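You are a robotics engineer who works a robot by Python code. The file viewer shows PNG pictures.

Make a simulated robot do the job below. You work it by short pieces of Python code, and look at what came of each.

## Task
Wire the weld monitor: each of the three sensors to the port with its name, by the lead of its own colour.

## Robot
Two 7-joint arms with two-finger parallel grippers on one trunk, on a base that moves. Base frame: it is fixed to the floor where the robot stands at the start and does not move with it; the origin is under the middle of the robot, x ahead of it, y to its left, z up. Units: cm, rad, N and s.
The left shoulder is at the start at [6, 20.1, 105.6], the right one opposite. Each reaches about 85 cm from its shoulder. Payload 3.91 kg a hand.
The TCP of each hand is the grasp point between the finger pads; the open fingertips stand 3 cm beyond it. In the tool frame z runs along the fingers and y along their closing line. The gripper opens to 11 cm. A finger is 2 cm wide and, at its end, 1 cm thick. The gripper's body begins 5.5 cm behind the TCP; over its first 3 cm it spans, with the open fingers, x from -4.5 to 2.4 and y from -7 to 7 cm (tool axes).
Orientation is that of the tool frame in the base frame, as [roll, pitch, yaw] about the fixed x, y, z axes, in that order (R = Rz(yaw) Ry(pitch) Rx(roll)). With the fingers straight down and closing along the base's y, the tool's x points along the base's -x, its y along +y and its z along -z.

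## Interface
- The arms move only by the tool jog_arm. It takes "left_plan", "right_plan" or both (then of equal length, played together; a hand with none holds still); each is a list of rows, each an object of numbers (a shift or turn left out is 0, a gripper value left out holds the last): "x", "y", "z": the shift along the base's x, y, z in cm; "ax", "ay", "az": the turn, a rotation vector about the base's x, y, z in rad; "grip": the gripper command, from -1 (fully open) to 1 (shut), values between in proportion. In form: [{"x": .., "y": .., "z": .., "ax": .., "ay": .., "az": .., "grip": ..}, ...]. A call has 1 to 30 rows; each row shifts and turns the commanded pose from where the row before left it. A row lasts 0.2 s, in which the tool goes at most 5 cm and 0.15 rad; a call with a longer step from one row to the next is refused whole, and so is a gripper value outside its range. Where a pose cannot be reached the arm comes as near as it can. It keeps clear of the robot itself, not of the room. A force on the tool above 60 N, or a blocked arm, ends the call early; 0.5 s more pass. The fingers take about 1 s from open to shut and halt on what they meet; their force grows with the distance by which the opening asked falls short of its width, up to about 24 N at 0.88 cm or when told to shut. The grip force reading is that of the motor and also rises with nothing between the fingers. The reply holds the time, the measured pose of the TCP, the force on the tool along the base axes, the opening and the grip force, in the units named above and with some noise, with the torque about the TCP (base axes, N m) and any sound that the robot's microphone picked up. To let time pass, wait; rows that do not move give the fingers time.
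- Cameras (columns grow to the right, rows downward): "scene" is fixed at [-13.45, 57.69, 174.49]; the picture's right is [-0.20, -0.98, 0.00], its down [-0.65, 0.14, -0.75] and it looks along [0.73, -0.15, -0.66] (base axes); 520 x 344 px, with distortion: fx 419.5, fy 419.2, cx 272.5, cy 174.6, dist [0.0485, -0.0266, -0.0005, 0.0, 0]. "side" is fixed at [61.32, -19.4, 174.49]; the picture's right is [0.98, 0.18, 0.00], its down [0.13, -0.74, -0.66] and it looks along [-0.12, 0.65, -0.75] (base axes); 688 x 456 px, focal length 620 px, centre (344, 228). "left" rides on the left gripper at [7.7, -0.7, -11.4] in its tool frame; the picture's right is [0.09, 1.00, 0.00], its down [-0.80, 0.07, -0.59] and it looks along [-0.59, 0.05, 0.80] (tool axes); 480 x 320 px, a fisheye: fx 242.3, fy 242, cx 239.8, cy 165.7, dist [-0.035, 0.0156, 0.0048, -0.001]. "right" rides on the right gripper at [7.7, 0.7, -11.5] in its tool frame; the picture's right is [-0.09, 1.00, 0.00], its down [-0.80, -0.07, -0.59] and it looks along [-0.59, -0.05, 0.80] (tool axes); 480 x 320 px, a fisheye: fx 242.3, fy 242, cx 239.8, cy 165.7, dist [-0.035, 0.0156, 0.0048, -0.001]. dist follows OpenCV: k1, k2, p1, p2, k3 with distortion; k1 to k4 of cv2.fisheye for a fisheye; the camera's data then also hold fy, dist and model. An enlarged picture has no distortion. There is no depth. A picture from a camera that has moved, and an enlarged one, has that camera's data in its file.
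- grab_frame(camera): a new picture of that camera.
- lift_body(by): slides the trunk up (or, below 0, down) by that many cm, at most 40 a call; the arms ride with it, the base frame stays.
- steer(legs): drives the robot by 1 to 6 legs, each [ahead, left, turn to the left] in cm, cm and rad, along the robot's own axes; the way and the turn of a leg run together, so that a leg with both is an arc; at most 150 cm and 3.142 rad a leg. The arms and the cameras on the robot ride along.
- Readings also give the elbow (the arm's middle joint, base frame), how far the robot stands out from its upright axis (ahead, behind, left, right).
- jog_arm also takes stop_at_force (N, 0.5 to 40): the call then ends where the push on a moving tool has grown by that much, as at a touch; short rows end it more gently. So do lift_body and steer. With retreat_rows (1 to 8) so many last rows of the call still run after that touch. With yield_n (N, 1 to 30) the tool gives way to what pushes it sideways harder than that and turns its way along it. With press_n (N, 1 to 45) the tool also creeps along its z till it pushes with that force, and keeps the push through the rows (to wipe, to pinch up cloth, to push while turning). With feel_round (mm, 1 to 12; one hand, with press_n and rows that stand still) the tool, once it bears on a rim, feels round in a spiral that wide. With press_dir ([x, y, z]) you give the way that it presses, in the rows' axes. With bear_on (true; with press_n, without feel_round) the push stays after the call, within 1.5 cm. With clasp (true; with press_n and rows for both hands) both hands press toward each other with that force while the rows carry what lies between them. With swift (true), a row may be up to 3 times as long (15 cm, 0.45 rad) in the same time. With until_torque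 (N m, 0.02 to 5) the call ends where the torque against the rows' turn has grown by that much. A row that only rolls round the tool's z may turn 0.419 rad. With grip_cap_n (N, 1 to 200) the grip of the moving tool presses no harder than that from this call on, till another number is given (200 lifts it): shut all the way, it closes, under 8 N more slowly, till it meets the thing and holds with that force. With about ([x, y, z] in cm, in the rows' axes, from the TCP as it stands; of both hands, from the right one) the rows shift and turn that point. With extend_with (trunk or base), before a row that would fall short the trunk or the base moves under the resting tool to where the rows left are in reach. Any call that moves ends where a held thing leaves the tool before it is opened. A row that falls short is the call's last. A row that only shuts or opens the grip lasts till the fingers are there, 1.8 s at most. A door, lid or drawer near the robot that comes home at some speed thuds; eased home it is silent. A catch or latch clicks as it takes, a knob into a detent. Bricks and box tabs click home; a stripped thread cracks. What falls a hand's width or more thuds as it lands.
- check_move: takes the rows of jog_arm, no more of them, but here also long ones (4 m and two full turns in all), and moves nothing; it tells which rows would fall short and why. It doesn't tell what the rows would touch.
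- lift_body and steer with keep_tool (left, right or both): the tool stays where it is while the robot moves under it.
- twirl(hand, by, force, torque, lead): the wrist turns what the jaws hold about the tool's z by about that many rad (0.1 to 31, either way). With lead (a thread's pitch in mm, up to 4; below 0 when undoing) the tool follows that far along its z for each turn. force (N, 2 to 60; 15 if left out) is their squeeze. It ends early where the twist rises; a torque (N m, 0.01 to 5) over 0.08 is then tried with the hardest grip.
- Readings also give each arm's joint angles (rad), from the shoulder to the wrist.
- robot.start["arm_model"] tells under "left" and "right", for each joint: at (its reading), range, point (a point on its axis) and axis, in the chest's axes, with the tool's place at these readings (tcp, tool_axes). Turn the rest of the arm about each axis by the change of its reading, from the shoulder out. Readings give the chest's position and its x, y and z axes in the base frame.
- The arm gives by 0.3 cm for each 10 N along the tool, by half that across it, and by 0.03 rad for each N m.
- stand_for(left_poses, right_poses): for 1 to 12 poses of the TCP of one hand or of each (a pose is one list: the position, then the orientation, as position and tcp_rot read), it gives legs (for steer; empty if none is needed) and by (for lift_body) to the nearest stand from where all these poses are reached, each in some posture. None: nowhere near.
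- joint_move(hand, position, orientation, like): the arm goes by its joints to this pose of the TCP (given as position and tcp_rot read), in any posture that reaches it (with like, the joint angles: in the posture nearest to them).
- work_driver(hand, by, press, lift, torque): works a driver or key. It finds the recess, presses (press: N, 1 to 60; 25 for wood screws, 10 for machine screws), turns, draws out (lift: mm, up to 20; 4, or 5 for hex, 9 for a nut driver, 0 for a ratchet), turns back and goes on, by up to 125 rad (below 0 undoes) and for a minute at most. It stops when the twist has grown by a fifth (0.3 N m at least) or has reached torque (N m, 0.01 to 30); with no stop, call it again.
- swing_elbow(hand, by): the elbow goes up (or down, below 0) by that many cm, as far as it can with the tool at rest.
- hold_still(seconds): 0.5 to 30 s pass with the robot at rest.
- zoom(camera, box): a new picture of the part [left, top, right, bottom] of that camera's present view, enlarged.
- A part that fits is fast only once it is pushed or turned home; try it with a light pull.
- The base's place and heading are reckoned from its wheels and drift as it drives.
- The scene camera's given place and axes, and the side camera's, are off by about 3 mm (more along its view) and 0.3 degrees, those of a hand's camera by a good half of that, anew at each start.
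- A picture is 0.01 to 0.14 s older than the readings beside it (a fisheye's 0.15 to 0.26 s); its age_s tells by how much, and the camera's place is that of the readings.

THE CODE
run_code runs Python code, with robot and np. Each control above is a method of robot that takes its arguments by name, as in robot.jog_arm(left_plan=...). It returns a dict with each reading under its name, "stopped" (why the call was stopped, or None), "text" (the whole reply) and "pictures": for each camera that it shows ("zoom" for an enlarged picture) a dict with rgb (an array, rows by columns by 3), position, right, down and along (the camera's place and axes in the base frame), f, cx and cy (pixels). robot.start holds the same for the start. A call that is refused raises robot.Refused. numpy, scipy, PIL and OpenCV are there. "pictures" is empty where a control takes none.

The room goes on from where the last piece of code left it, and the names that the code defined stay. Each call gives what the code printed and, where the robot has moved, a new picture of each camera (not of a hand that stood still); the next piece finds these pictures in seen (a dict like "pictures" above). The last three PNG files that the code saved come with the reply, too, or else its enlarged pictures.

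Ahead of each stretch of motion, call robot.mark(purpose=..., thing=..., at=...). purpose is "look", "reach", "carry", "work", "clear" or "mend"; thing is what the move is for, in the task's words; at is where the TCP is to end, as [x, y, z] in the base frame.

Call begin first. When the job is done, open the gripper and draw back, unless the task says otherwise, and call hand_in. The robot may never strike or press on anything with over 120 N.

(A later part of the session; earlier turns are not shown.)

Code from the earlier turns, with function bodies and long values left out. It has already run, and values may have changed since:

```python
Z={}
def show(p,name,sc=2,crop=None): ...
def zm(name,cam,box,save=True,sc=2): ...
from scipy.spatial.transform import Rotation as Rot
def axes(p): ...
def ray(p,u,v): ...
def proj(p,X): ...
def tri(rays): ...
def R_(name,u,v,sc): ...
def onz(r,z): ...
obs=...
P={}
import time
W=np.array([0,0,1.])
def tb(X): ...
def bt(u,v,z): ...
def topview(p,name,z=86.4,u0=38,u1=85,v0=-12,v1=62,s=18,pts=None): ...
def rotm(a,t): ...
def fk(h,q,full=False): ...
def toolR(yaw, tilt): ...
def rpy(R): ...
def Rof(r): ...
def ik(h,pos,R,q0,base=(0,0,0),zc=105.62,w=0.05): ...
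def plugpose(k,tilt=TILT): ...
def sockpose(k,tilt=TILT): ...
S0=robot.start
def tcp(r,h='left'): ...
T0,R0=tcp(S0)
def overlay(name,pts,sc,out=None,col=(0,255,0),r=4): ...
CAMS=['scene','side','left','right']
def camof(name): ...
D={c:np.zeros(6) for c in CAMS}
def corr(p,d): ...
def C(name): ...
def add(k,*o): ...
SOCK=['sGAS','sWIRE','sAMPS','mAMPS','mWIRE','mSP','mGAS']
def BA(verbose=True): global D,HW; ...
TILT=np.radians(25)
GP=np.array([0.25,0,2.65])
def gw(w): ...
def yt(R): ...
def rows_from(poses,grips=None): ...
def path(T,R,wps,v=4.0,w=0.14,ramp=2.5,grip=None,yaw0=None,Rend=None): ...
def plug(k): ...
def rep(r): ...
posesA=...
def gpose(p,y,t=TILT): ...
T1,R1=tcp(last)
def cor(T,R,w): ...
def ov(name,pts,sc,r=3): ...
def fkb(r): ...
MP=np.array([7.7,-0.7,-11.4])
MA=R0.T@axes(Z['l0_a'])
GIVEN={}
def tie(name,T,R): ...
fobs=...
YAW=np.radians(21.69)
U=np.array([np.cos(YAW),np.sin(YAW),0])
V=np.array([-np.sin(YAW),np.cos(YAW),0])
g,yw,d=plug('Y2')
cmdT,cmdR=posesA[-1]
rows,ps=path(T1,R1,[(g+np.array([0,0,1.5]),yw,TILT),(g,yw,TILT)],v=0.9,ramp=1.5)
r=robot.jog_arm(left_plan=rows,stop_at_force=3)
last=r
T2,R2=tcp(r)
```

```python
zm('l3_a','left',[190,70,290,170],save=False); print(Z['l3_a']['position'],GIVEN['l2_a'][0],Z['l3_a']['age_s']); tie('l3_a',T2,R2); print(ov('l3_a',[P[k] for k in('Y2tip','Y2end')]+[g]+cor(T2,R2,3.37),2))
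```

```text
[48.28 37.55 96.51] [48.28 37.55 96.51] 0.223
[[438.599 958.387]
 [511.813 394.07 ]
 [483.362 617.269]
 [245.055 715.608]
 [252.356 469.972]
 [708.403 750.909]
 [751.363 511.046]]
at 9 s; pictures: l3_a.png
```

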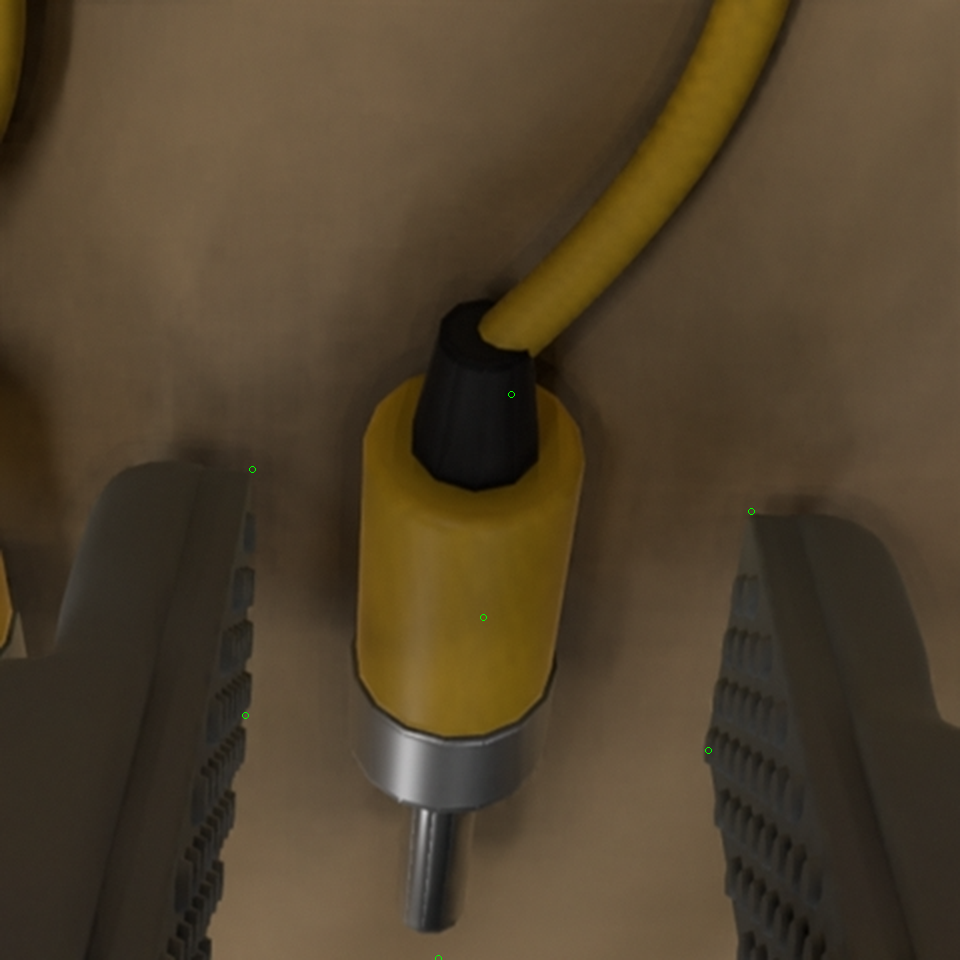

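```python
POSE={'0':(T0,R0),'1':(T1,R1),'2':(T2,R2)}
import re
def pid(nm):
    m=re.match(r'(?:l|sc|side)(\d+)_',nm); return m.group(1) if m else '0'
E={}
def toolpose(i,e=None):
    T,R=POSE[i]; e=E.get(i,np.zeros(6)) if e is None else e
    return T+e[:3],Rot.from_rotvec(e[3:]).as_matrix()@R
def camx(nm,d,e=None):
    p=Z[nm]; c=camof(nm)
    if c=='left':
        T,R=toolpose(pid(nm),e); pos=T+R@MP; A=R@MA
    else:
        if '_A' not in p: p['_A']=axes(p)
        pos=p['position']; A=p['_A']
    return pos+A@d[:3], A@Rot.from_rotvec(d[3:]).as_matrix()
def C(nm):
    pos,A=camx(nm,D[camof(nm)]); q=dict(Z[nm]); q['position']=pos; q['right'],q['down'],q['along']=A.T; return q
fobs=[(a[0],)+tuple(a[3:]) if len(a)==9 else a for a in fobs]
tobs={}   # points riding with the tool: name -> list of (picture,u,v,sc)
TP={}
def BA(verbose=True,only=None):
    global D,E,PAR
    names=list(obs); n=len(names); hp=list(POSE); tn=list(tobs); m=len(tn)
    x0=np.r_[np.concatenate([D[c] for c in CAMS]),np.concatenate([P[k] for k in names]),PAR,np.concatenate([E.get(h,np.zeros(6)) for h in hp]),np.ravel([TP[k] for k in tn])]
    o1=24+3*n; o2=o1+5; o3=o2+6*len(hp)
    def res(x,rep=False):
        d={c:x[6*i:6*i+6] for i,c in enumerate(CAMS)}; X={k:x[24+3*i:27+3*i] for i,k in enumerate(names)}
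        hw,zs,zt,uf,yw=x[o1:o2]; e={h:x[o2+6*i:o2+6+6*i] for i,h in enumerate(hp)}; XT={k:x[o3+3*i:o3+3+3*i] for i,k in enumerate(tn)}
        r=[]; cache={}; tp={h:toolpose(h,e[h]) for h in hp}
        def err(nm,Xw,u,v,sc):
            key=(camof(nm),pid(nm) if nm[0]=='l' else '')
            if key not in cache: cache[key]=camx(nm,d[key[0]],e.get(key[1]))
            pos,A=cache[key]; p=Z[nm]; c=(Xw-pos)@A
            return np.array([c[0]-(u/sc-p['cx'])/p['f']*c[2],c[1]-(v/sc-p['cy'])/p['f']*c[2]])*(c[2]/np.sqrt(c@c))
        for c in CAMS:
            s=1 if c in('scene','side') else .65
            r+=list(d[c]/(s*np.array([.3,.3,.45,.005,.005,.005])))
        for h in hp: r+=list(e[h]/np.array([.08,.08,.08,.002,.002,.002]))
        for k in names:
            for nm,u,v,sc in obs[k]:
                q=err(nm,X[k],u,v,sc)
                sg=(0.025 if k in SOCK else 0.08) if nm[0]=='s' else (0.015 if k in SOCK else 0.04)
                if nm[:2] in('r0','l0'): sg=max(sg,0.06)
                r+=list(q/sg)
                if rep and np.linalg.norm(q)>2.5*sg: print('  ',k,nm,q)
        for k in tn:
            for nm,u,v,sc in tobs[k]:
                T,R=tp[pid(nm)]; q=err(nm,T+R@XT[k],u,v,sc); r+=list(q/(0.03 if nm[0]=='s' else 0.02))
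                if rep and np.linalg.norm(q)>0.04: print('  ',k,nm,q)
            r+=list((XT[k]-TP0[k])/np.array([.5,.1,.5]))
        for nm,sx,sy,h,u,v,sc in fobs:
            T,R=tp[pid(nm)]; q=err(nm,T+R@np.array([sx*1.0,sy*(h+hw),3]),u,v,sc); r+=list(q/0.04)
            if rep and np.linalg.norm(q)>.08: print('  finger',nm,q)
        r.append((hw-0.05)/0.07)
        uu=np.array([np.cos(yw),np.sin(yw),0])
        for k in SOCK: r+=[(X[k][2]-zs)/0.02,(X[k]@uu-uf)/0.02]
        for k in ['mon_bl','mon_br','amps_br','amps_bl','gas_bl','gas_br']: r.append((X[k][2]-zt)/0.12)
        for k in ['mon_tr','mon_tl','mon_tlb']: r.append((X[k][2]-X['mon_trb'][2])/0.1)
        for k in ['B2','Y1','Y2','R1','R2']: r.append((X[k+'tip'][2]+X[k+'end'][2]-X['B1tip'][2]-X['B1end'][2])/0.15)
        if rep: print('hw,zs,zt,uf,yaw',np.array([hw,zs,zt,uf,np.degrees(yw)]))
        return np.array(r)
    x=x0.copy()
    for it in range(5):
        r0=res(x); J=np.array([(res(x+1e-5*np.eye(1,len(x),j)[0])-r0)/1e-5 for j in range(len(x))]).T
        w=(1+(r0/2.5)**2)**-.25 if it else np.ones_like(r0)
        dx=np.linalg.lstsq(J*w[:,None],-r0*w,rcond=None)[0]; x+=dx
        if it and abs(dx).max()<2e-3: break
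    res(x,verbose); PAR=x[o1:o2]
    D={c:x[6*i:6*i+6] for i,c in enumerate(CAMS)}; E={h:x[o2+6*i:o2+6+6*i] for i,h in enumerate(hp)}
    for i,k in enumerate(names): P[k]=x[24+3*i:27+3*i]
    for i,k in enumerate(tn): TP[k]=x[o3+3*i:o3+3+3*i]
    if verbose:
        for c in CAMS: print(c,D[c][:3],np.degrees(D[c][3:]))
        for h in hp[-4:]: print('pose',h,E[h][:3],np.degrees(E[h][3:]))
        for k in (only or names): print(k,P[k],tb(P[k]))
        for k in tn: print(k,TP[k])
TP0={}
PAR=np.array([.06,90.94,86.2,76.9,YAW])
add('Y2end',('l2_a',485,335,2),('side2_a',536,708,2),('sc2_a',668,460,2.5)); add('Y2tip',('l2_a',434,920,2),('sc2_a',341,746,2.5))
fobs+=[('sc2_a',-1,-1,3.37/2,448,524,2.5),('sc2_a',1,-1,3.37/2,528,482,2.5),('side2_a',1,1,3.37/2,392,690,2),('side2_a',1,-1,3.37/2,581,626,2),
       ('l2_a',1,-1,3.37/2,252,470,2),('l2_a',1,1,3.37/2,751,513,2)]
t=time.time(); BA(only=['Y2tip','Y2end','mWIRE']); print(time.time()-t)
T,R=toolpose('2'); print('GP',T+R@GP,'plug',plug('Y2'), 'plug in tool',R.T@(P['Y2end']-T),R.T@(P['Y2tip']-T))
```

```text
hw,zs,zt,uf,yaw [ 0.076 90.821 86.084 77.021 21.632]
scene [-0.15   0.037 -0.305] [ 0.07   0.308 -0.07 ]
side [ 0.19  -0.023  0.337] [-0.108  0.118 -0.04 ]
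left [-0.096 -0.066  0.424] [ 0.06  -0.047 -0.005]
right [-0.277 -0.046 -0.016] [-0.04   0.059 -0.176]
pose 0 [-0.059  0.013 -0.02 ] [-0.002  0.043  0.084]
pose 1 [ 0.099  0.044 -0.115] [-0.029  0.022 -0.08 ]
pose 2 [-0.027 -0.039  0.16 ] [ 0.021  0.01  -0.015]
Y2tip [37.832 52.151 86.766] [54.428 34.477 86.766]
Y2end [41.932 46.069 86.576] [55.99  27.31  86.576]
mWIRE [66.708 40.721 90.823] [77.034 13.183 90.823]
1.7767820358276367
GP [40.487 47.815 86.903] plug (array([40.693, 47.908, 86.86 ]), np.float64(2.1639391176698273), array([-0.559,  0.829,  0.   ])) plug in tool [ 2.428 -0.256  1.993] [-4.299 -0.152  4.921]
at 9 s; pictures: none, as the robot has not moved
```

```python
dd=-0.15*R2[:,1]-0.05*d
def row(v,**k): return dict(x=float(v[0]),y=float(v[1]),z=float(v[2]),**k)
r=robot.jog_arm(left_plan=[row(dd*0.6-0.14*W),row(dd*0.4-0.12*W),row(-0.07*W)],stop_at_force=2); rep(r); last=r
T,R=tcp(r); print('GP',T+R@GP,'FK',fkb(r)[0])
```

```text
{'stopped': "stopped in row 3 (left hand): the force on the tool changed by as much as was asked; the commanded pose now lies on the row's line, as far along as the tool got", 'clock': 10.9, 'left_position': [41.21, 47.1, 89.18], 'left_tcp_rot': [3.139, 0.436, -0.993], 'left_contact_force': [0.9, -0.6, 0.9], 'left_torque': [0.02, -0.03, 0.02], 'left_grip_width': 3.41, 'left_gripper_force': 0.1, 'left_joint angles': [0.623, 0.609, 0.288, 1.641, -1.04, 1.164, 2.377], 'left_elbow': [21.67, 40.62, 127.75], 'robot x, y, heading': [-0.1, -0.01, 0.002], 'chest position': [0.15, 0.12, 105.62]}
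["left joints allow a turn about the tool's z of: [5.411, -0.698]", "stopped in row 3 (left hand): the force on the tool changed by as much as was asked; the commanded pose now lies on the row's line, as far along as the tool got"]
GP [40.717 47.844 86.672] FK [41.056 47.063 89.266]
at 11 s; pictures: scene, side
```

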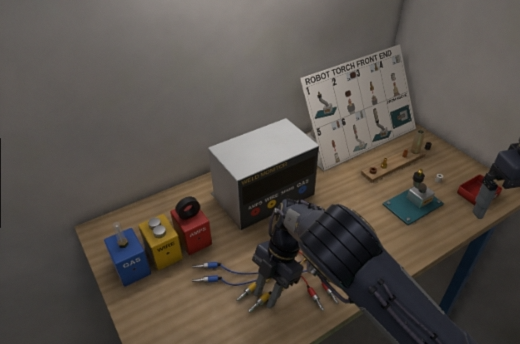

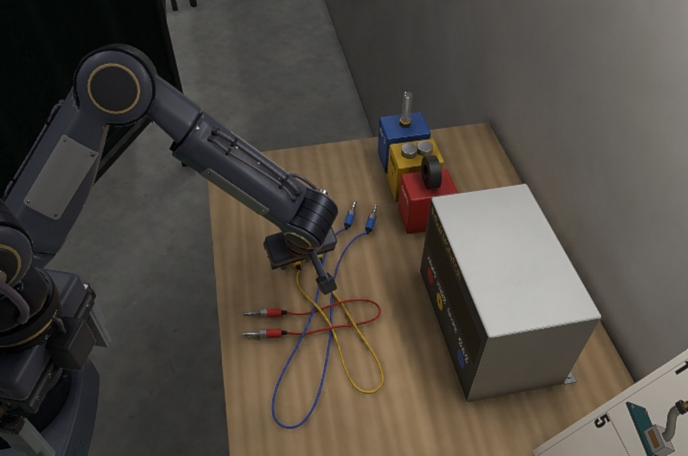

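```python
r=robot.jog_arm(left_plan=[dict(z=0.04,grip=0.6),dict(grip=1.0)]); rep(r); last=r
T3,R3=tcp(r); POSE['3']=(T3,R3); print('GP',T3+R3@GP,'FK',fkb(r)[0])
zm('l3_a','left',[185,75,285,175],save=False); print(ov('l3_a',[P[k] for k in('Y2tip','Y2end')]+cor(T3,R3,r['left_grip_width']),2))
zm('sc3_a','scene',[225,260,315,320],save=False); print(ov('sc3_a',[P[k] for k in('Y2tip','Y2end')]+cor(T3,R3,r['left_grip_width']),2.5))
```

```text
{'stopped': None, 'clock': 12.0, 'left_position': [41.23, 47.12, 89.18], 'left_tcp_rot': [3.137, 0.434, -0.995], 'left_contact_force': [-0.3, 0.2, 0.4], 'left_torque': [-0.03, -0.04, 0.01], 'left_grip_width': 1.45, 'left_gripper_force': 24.0, 'left_joint angles': [0.623, 0.609, 0.288, 1.639, -1.037, 1.166, 2.374], 'left_elbow': [21.94, 40.57, 127.88], 'robot x, y, heading': [-0.1, -0.01, 0.002], 'chest position': [0.15, 0.13, 105.62]}
["left joints allow a turn about the tool's z of: [5.411, -0.698]"]
GP [40.737 47.858 86.671] FK [41.058 47.074 89.298]
[[503.186 911.886]
 [570.241 337.453]
 [421.229 676.331]
 [438.393 430.987]
 [633.739 692.445]
 [667.288 449.737]]
[[343.924 745.061]
 [664.595 464.217]
 [482.285 553.647]
 [562.467 513.653]
 [550.808 615.557]
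 [630.631 574.282]]
at 12 s; pictures: scene, left, side, l3_a.png, sc3_a.png
```

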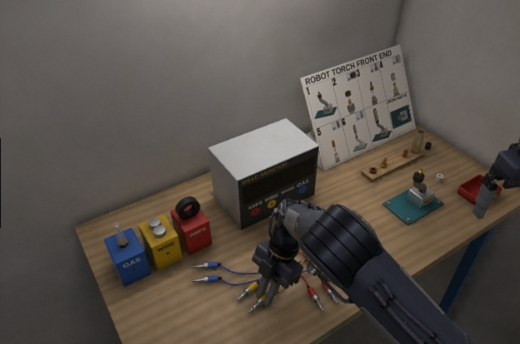

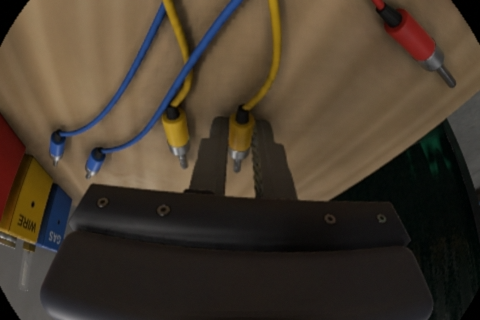

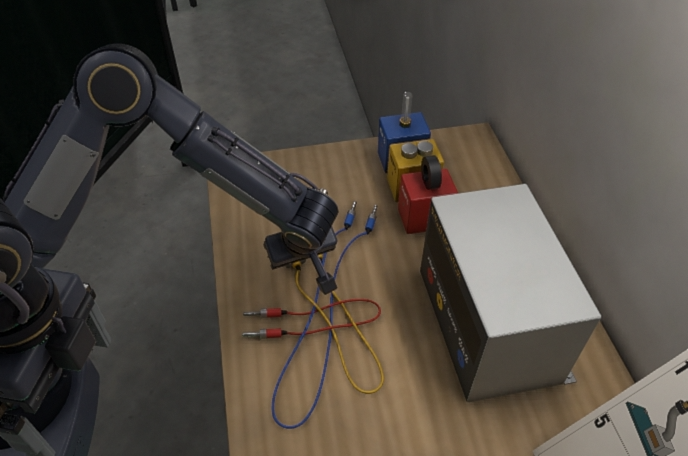

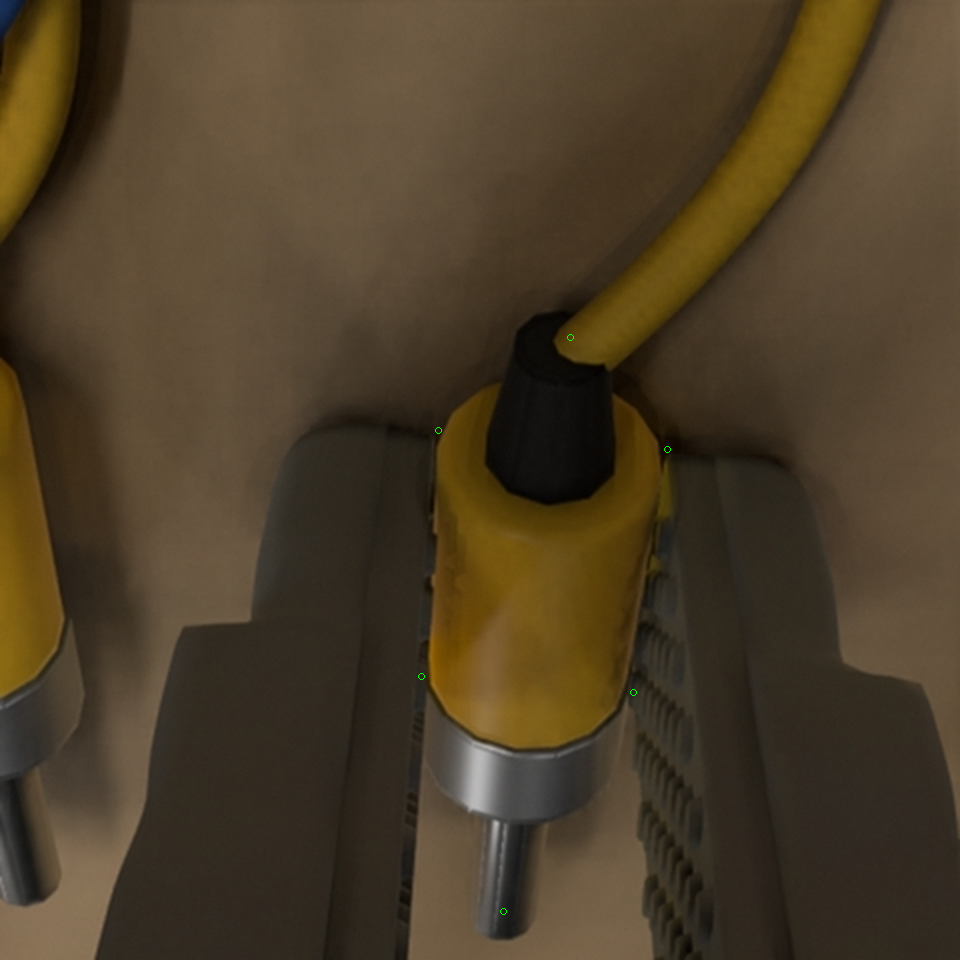

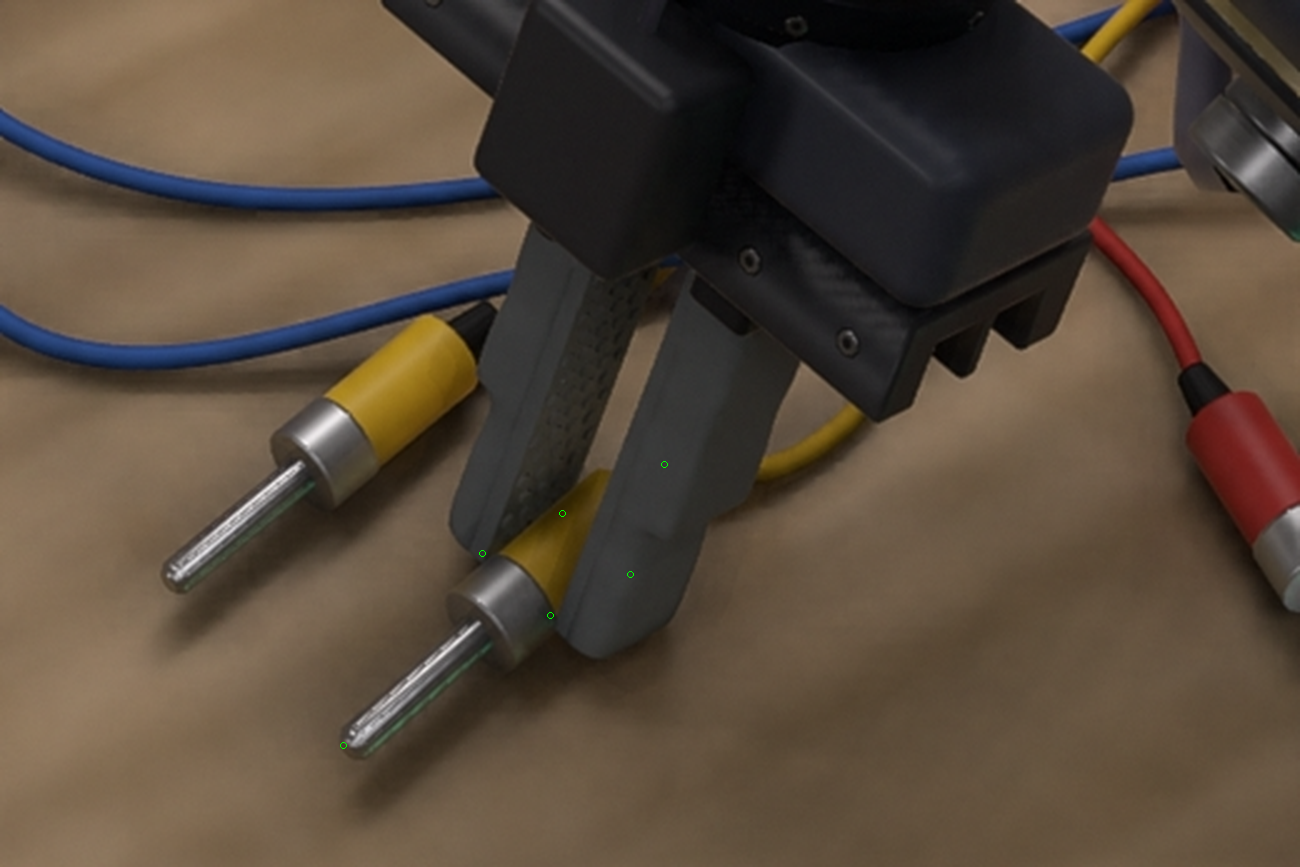

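```python
OFF=np.array([0.13,0.02,-0.12])
def cur(r):
    T,R=tcp(r); Tf,Rf=fkb(r); return 0.6*T+0.4*(Tf+OFF),R
def front(k,gap): return P[k]-(5.1+gap)*U
print(tb(P['mWIRE']))
T,R=cur(last); g0=tb(T+R@GP); print(g0)
goal=front('mWIRE',1.2)
rows,ps=path(T,R,[(bt(g0[0]+.3,g0[1]-.6,89.3),yw-0.06,TILT),(bt(60,24,92.8),YAW+1.1,TILT),(bt(66,16,92.2),YAW+.3,TILT),(goal,YAW,TILT)],v=2.0,w=0.13)
print(len(rows),robot.check_move(left_plan=rows)['text'])
robot.mark(purpose='carry',thing='yellow lead to the WIRE port of the weld monitor',at=[float(x) for x in gpose(front('mWIRE',-2.9),YAW)[0]])
r=robot.jog_arm(left_plan=rows); rep(r); last=r
T,R=cur(r); print(tb(T+R@GP),tb(goal),np.degrees(yt(R)))
```

```text
[77.034 13.183 90.823]
[55.52 29.41 86.67]
18 every row is in reach
{'stopped': None, 'clock': 16.1, 'left_position': [60.05, 38.14, 93.23], 'left_tcp_rot': [-3.134, 0.435, -2.76], 'left_contact_force': [-0.2, -0.2, 0.2], 'left_torque': [-0.01, 0.0, -0.01], 'left_grip_width': 1.45, 'left_gripper_force': 24.0, 'left_joint angles': [0.644, 0.728, 0.625, 1.459, -1.173, 0.813, 0.806], 'left_elbow': [24.42, 41.6, 124.6], 'robot x, y, heading': [-0.1, -0.01, 0.002], 'chest position': [0.17, 0.11, 105.61]}
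["left joints allow a turn about the tool's z of: [3.84, -3.316]"]
[70.79  13.212 90.754] [70.734 13.183 90.823] [21.68  24.925]
at 16 s; pictures: scene, left, side
```

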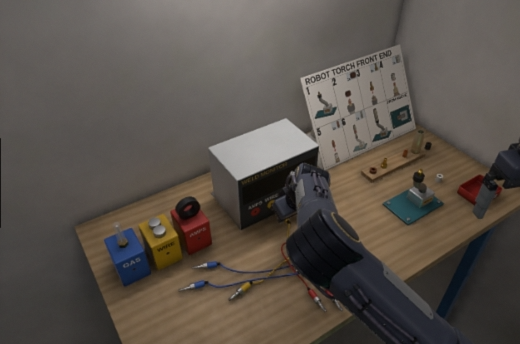

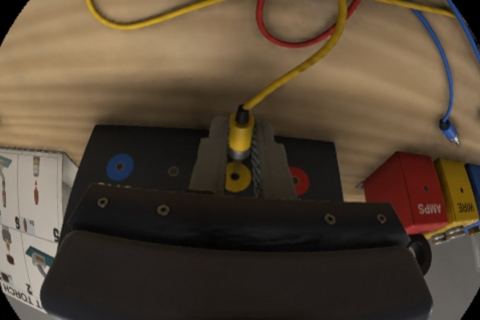

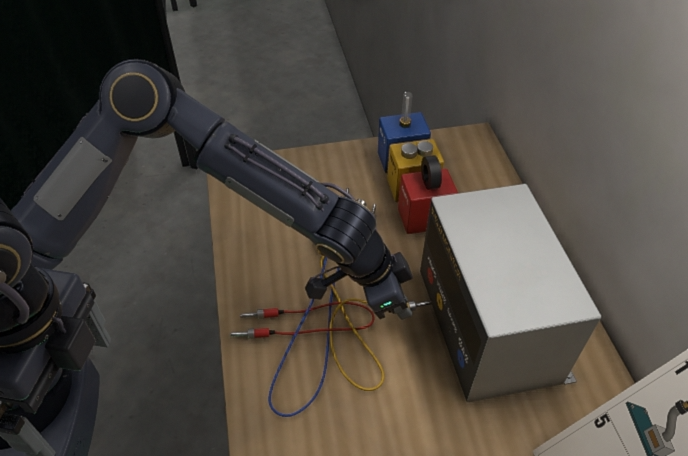

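```python
POSE['4']=cur(last); T4,R4=POSE['4']
Tq,Rq=toolpose('3'); tipT=np.array([-4.37,0,4.68]); endT=np.array([2.27,0,1.75])
pts=[P['mWIRE'],T4+R4@tipT,T4+R4@endT]
zm('l4_a','left',[195,95,285,195],save=False); print(ov('l4_a',pts,2.5))
zm('side4_a','side',[375,265,480,335],save=False); print(ov('side4_a',pts+[P['mAMPS'],P['mSP']],2))
zm('l4_b','left',[95,120,215,200],save=False); print(ov('l4_b',[P['mGAS'],P['mSP']],2))
```

```text
[[540.775 965.19 ]
 [555.328 894.669]
 [659.25  163.474]]
[[844.925 473.255]
 [752.411 485.427]
 [187.442 588.425]
 [723.367 141.109]
 [978.964 837.418]]
[[242.707 523.031]
 [669.644 555.327]]
at 21 s; pictures: l4_a.png, side4_a.png, l4_b.png
```

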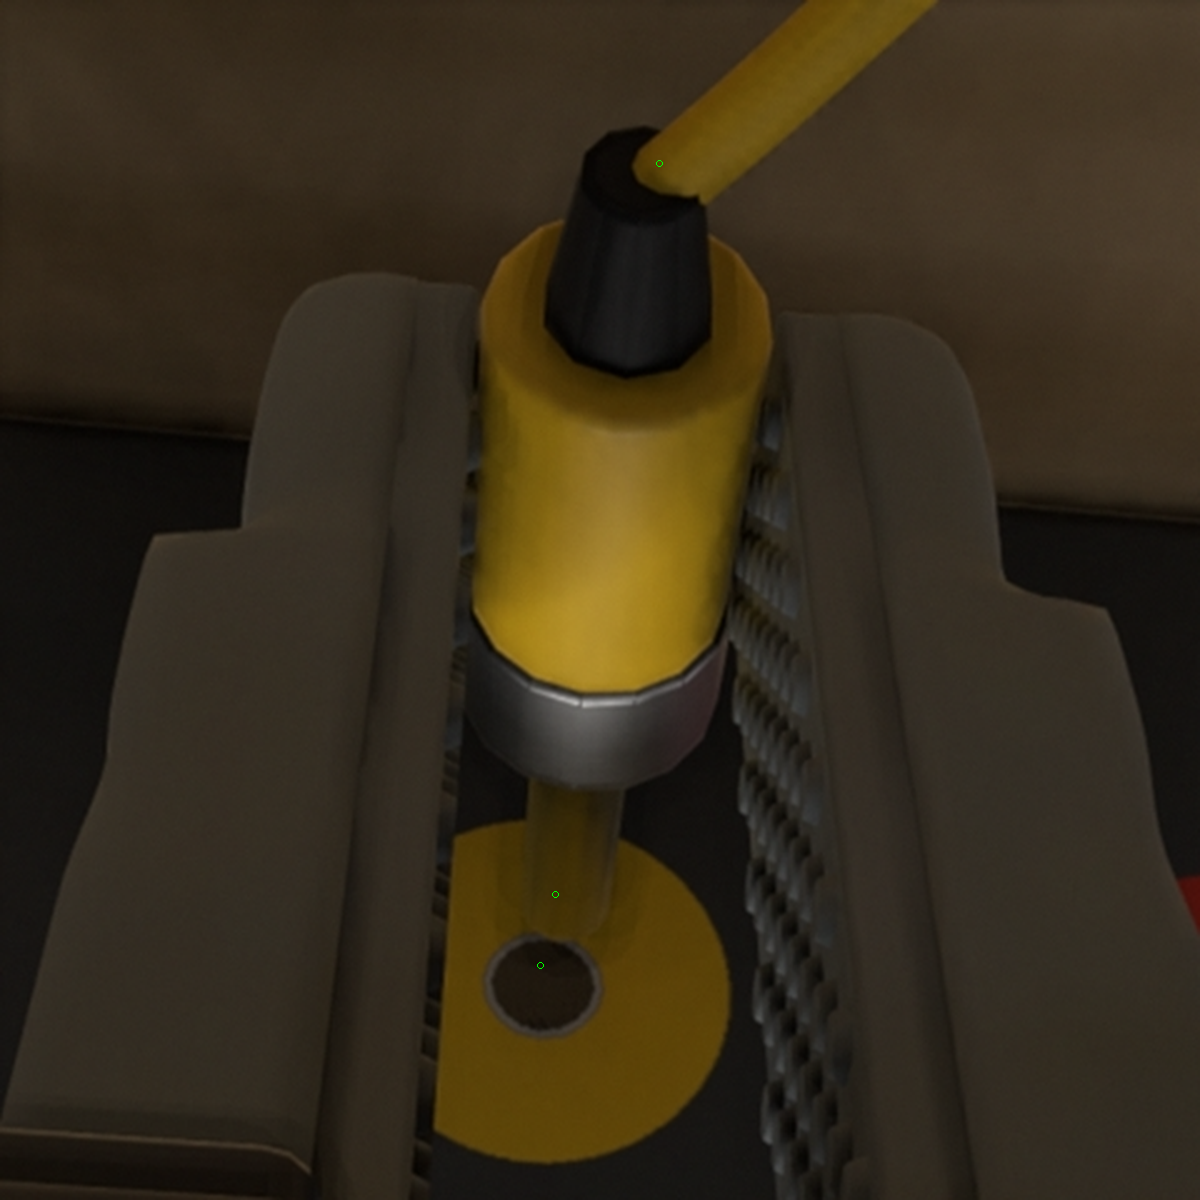

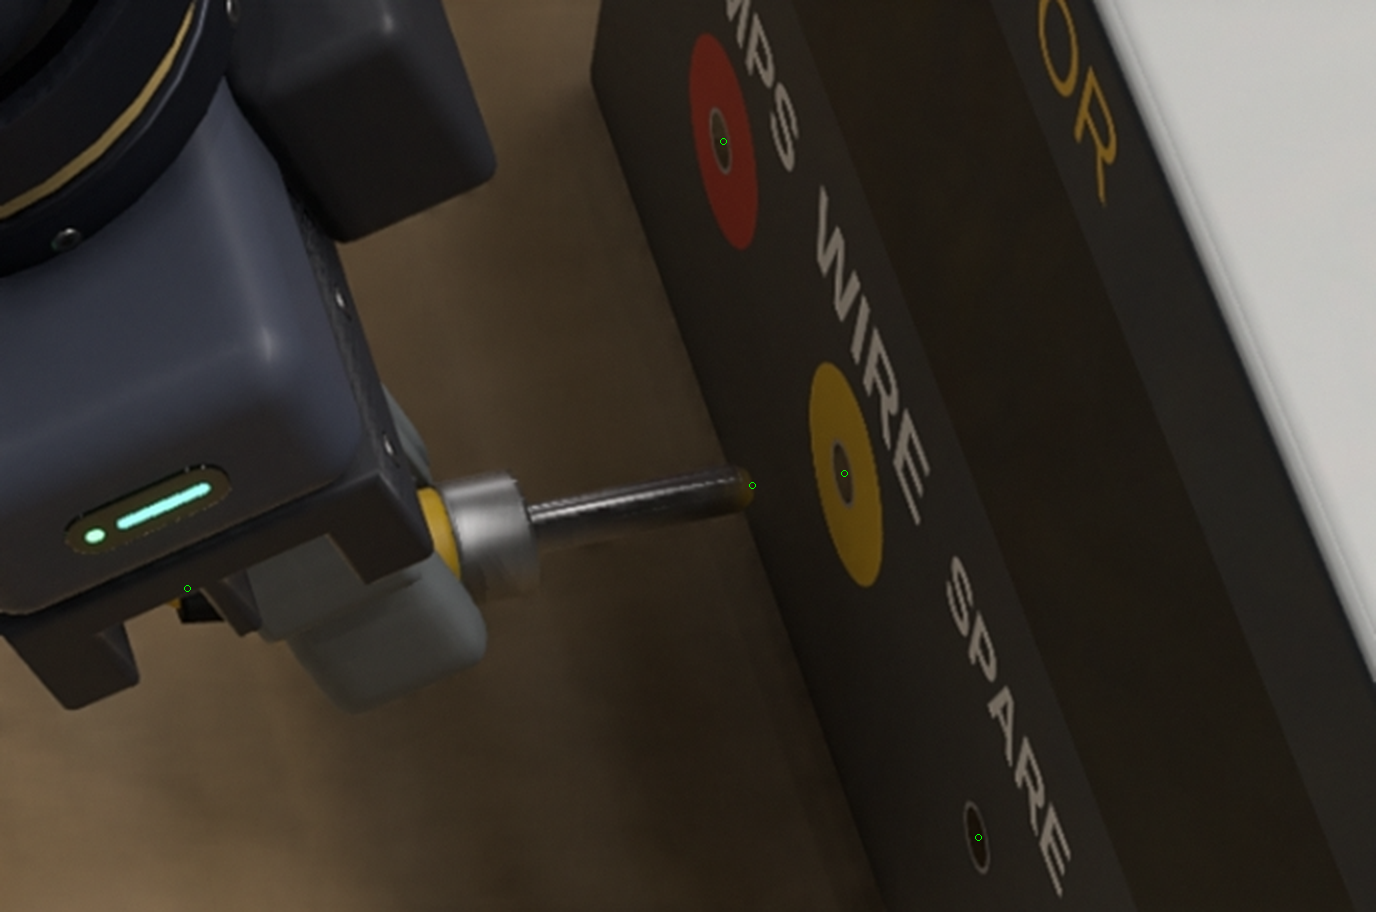

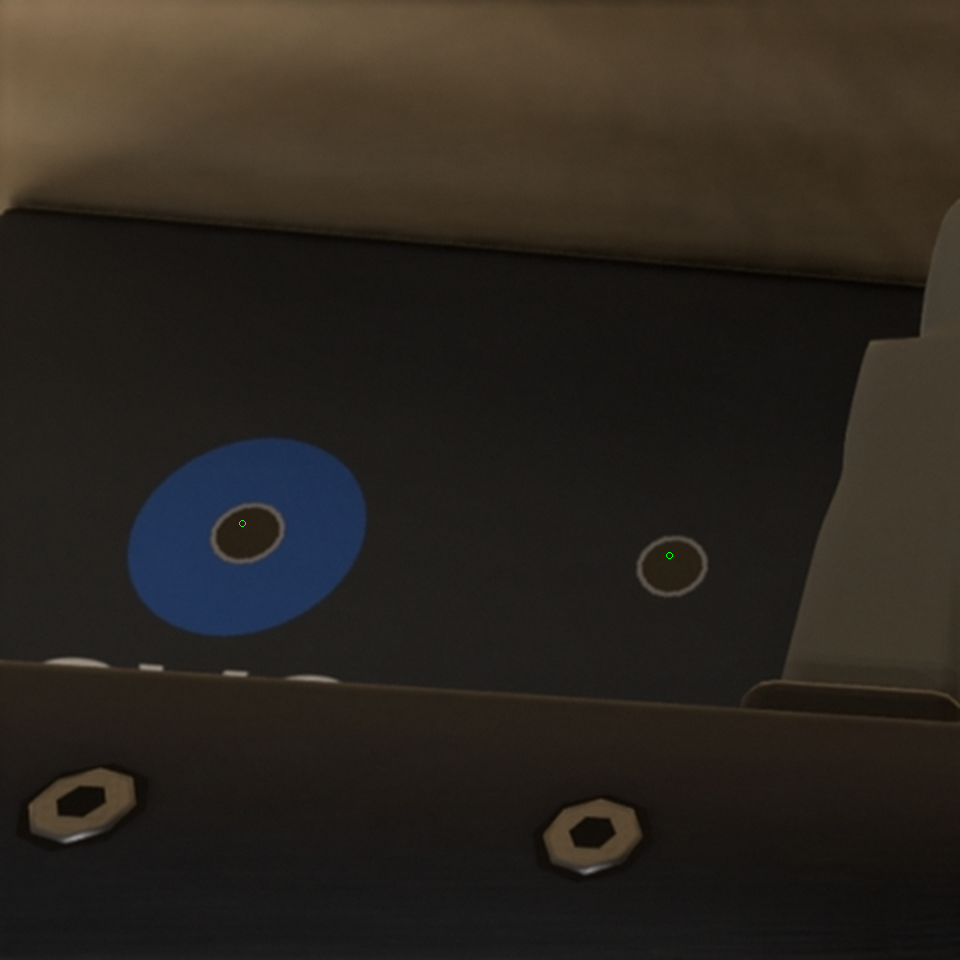

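```python
add('mWIRE',('l4_a',543,986,2.5),('side4_a',843,474,2)); add('mSP',('l4_b',672,566,2),('side4_a',977,837,2)); add('mGAS',('l4_b',248,533,2)); add('mAMPS',('side4_a',721,141,2))
tobs['tipY2']=[('l4_a',565,919,2.5),('side4_a',755,487,2),('l3_a',505,926,2),('sc3_a',346,750,2.5)]
tobs['endY2']=[('l4_a',643,175,2.5),('l3_a',560,348,2),('side4_a',181,596,2)]
TP['tipY2']=TP0['tipY2']=tipT; TP['endY2']=TP0['endY2']=endT
BA(only=SOCK)
def setyaw():
    global YAW,U,V
    YAW=PAR[4]; U=np.array([np.cos(YAW),np.sin(YAW),0]); V=np.array([-np.sin(YAW),np.cos(YAW),0])
setyaw()
T,R=toolpose('4'); tip=T+R@TP['tipY2']; ax_=R@(TP['tipY2']-TP['endY2']); print('tip-sock',tb(tip-P['mWIRE']),'axis',tb(ax_),np.linalg.norm(ax_))
def cr(nm,u,v,sc): return ray(C(nm),u/sc,v/sc)
a,_=tri([cr('l4_a',565,919,2.5),cr('side4_a',755,487,2)]); b,e=tri([cr('l4_a',543,986,2.5),cr('side4_a',843,474,2)]); print(tb(a-b),_,e)
zm('side4_all','side',[200,150,480,440],save=False); topview(C('side4_all'),'top4',z=86.5)
```

```text
tipY2 side4_a [ 0.009 -0.063]
hw,zs,zt,uf,yaw [ 0.076 90.881 86.141 77.07  21.653]
scene [-0.126  0.021 -0.3  ] [ 0.092  0.276 -0.072]
side [ 0.199 -0.078  0.318] [-0.113  0.134 -0.094]
left [-0.089 -0.069  0.429] [ 0.056 -0.062 -0.048]
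right [-0.264 -0.014 -0.009] [-0.074  0.086 -0.181]
pose 1 [ 0.138  0.063 -0.075] [-0.03   0.011 -0.068]
pose 2 [ 0.013 -0.018  0.202] [ 0.024  0.005 -0.016]
pose 3 [-0.046 -0.014 -0.026] [-0.006  0.001  0.01 ]
pose 4 [-0.039 -0.036 -0.049] [-0.072  0.007 -0.012]
sGAS [52.224 77.314 90.872] [77.101 52.539 90.872]
sWIRE [55.363 69.41  90.882] [77.096 44.034 90.882]
sAMPS [58.508 61.509 90.891] [77.098 35.53  90.891]
mAMPS [64.796 45.673 90.889] [77.088 18.492 90.889]
mWIRE [66.743 40.747 90.887] [77.077 13.195 90.887]
mSP [68.736 35.723 90.874] [77.072  7.79  90.874]
mGAS [70.695 30.789 90.87 ] [77.069  2.482 90.87 ]
tipY2 [-4.561  0.091  4.656]
endY2 [ 2.24  -0.078  1.655]
tip-sock [-1.128  0.085  0.022] axis [7.433 0.173 0.138] 7.435953788772617
[-1.121  0.064 -0.007] [0.029737705943740148, 0.029737705943739805] [0.00264171228768773, 0.0026417122876877474]
at 23 s; pictures: top4.png
```

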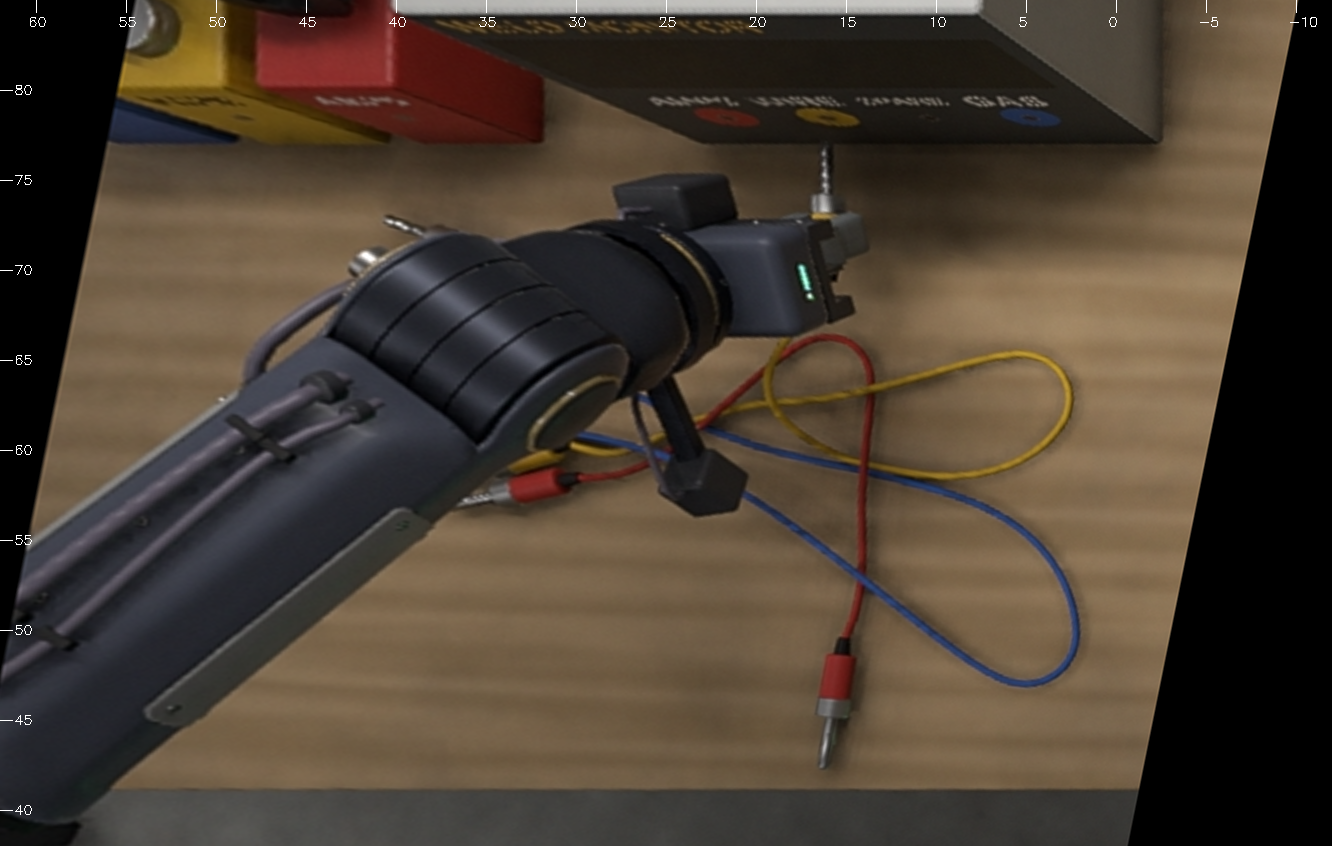

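```python
def align_rows(T,R,tipT,axT,sock,depth,step=0.45,n_al=2):
    """rows that put the plug on the socket's axis (turning about its tip), then advance to 'depth' inside"""
    tip=T+R@tipT; a=R@axT/np.linalg.norm(axT); rv=np.cross(a,U); e=tip-sock; gap=-(e@U); lat=e+gap*U
    poses=[(T,R)]; adv=max(0,gap-0.55)
    for i in range(1,n_al+1):
        f=i/n_al; Rr=Rot.from_rotvec(rv*f).as_matrix()@R; poses.append((tip-lat*f+U*adv*f*f-Rr@tipT,Rr))
    rest=gap-adv+depth; n=int(np.ceil(rest/step)); Tl,Rl=poses[-1]
    for i in range(1,n+1): poses.append((Tl+U*rest*i/n,Rl))
    return rows_from(poses),poses
T,R=toolpose('4')
rows,ps=align_rows(T,R,TP['tipY2'],TP['tipY2']-TP['endY2'],P['mWIRE']+0.01*V+0.01*W,2.0)
robot.mark(purpose='work',thing='yellow lead into the WIRE port',at=[float(x) for x in ps[-1][0]+0.9*U])
r=robot.jog_arm(left_plan=rows,stop_at_force=6); rep(r); last=r
def depth(r,k,s): T,R=cur(r); return tb(T+E[max(E,key=int)][:3]+R@TP[k]-P[s]),tb(r['left_contact_force'])
print(depth(r,'tipY2','mWIRE'))
```

```text
{'stopped': None, 'clock': 25.2, 'left_position': [62.84, 39.23, 93.22], 'left_tcp_rot': [-3.132, 0.414, -2.779], 'left_contact_force': [-3.3, -2.0, -0.5], 'left_torque': [-0.03, 0.06, -0.02], 'left_grip_width': 1.45, 'left_gripper_force': 24.1, 'left_joint angles': [0.625, 0.808, 0.642, 1.295, -1.117, 0.881, 0.667], 'left_elbow': [25.74, 41.82, 122.64], 'robot x, y, heading': [-0.1, -0.01, 0.002], 'chest position': [0.14, 0.1, 105.61]}
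["left joints allow a turn about the tool's z of: [3.665, -3.491]"]
(array([ 1.797, -0.016, -0.09 ]), array([-3.805, -0.641, -0.5  ]))
at 25 s; pictures: scene, left, side
```

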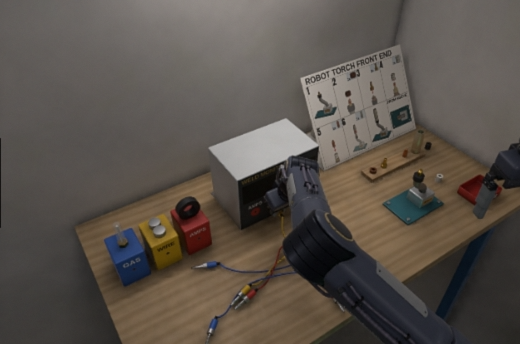

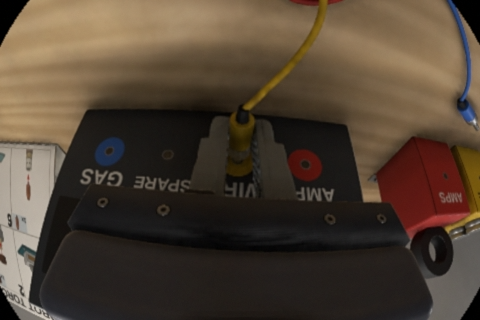

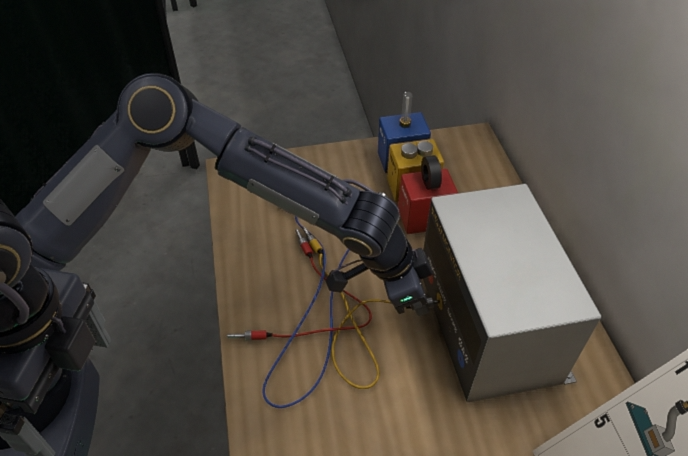

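```python
r=robot.jog_arm(left_plan=[row(0.35*U+0.03*W)]*2+[row(0.25*U)]*4,stop_at_force=13); rep(r); last=r
print(depth(r,'tipY2','mWIRE'))
POSE['5']=cur(r)
zm('l5_a','left',[195,95,285,195],sc=2); zm('side5_a','side',[375,265,480,335],sc=1.5)
zm('side5_all','side',[200,150,480,440],save=False); _=topview(C('side5_all'),'top5',z=86.5)
```

```text
{'stopped': None, 'clock': 27.6, 'left_position': [64.04, 39.76, 93.39], 'left_tcp_rot': [-3.138, 0.405, -2.779], 'left_contact_force': [-14.4, -4.1, 2.5], 'left_torque': [-0.09, 0.25, 0.08], 'left_grip_width': 1.45, 'left_gripper_force': 23.7, 'left_joint angles': [0.6, 0.848, 0.641, 1.21, -1.103, 0.922, 0.623], 'left_elbow': [26.85, 41.25, 121.51], 'robot x, y, heading': [-0.11, -0.01, 0.002], 'chest position': [0.01, 0.13, 105.6]}
["left joints allow a turn about the tool's z of: [3.665, -3.491]", 'heard: snap']
(array([3.087, 0.017, 0.015]), array([-14.897,   1.503,   2.5  ]))
at 29 s; pictures: scene, left, side, l5_a.png, side5_a.png, top5.png
```

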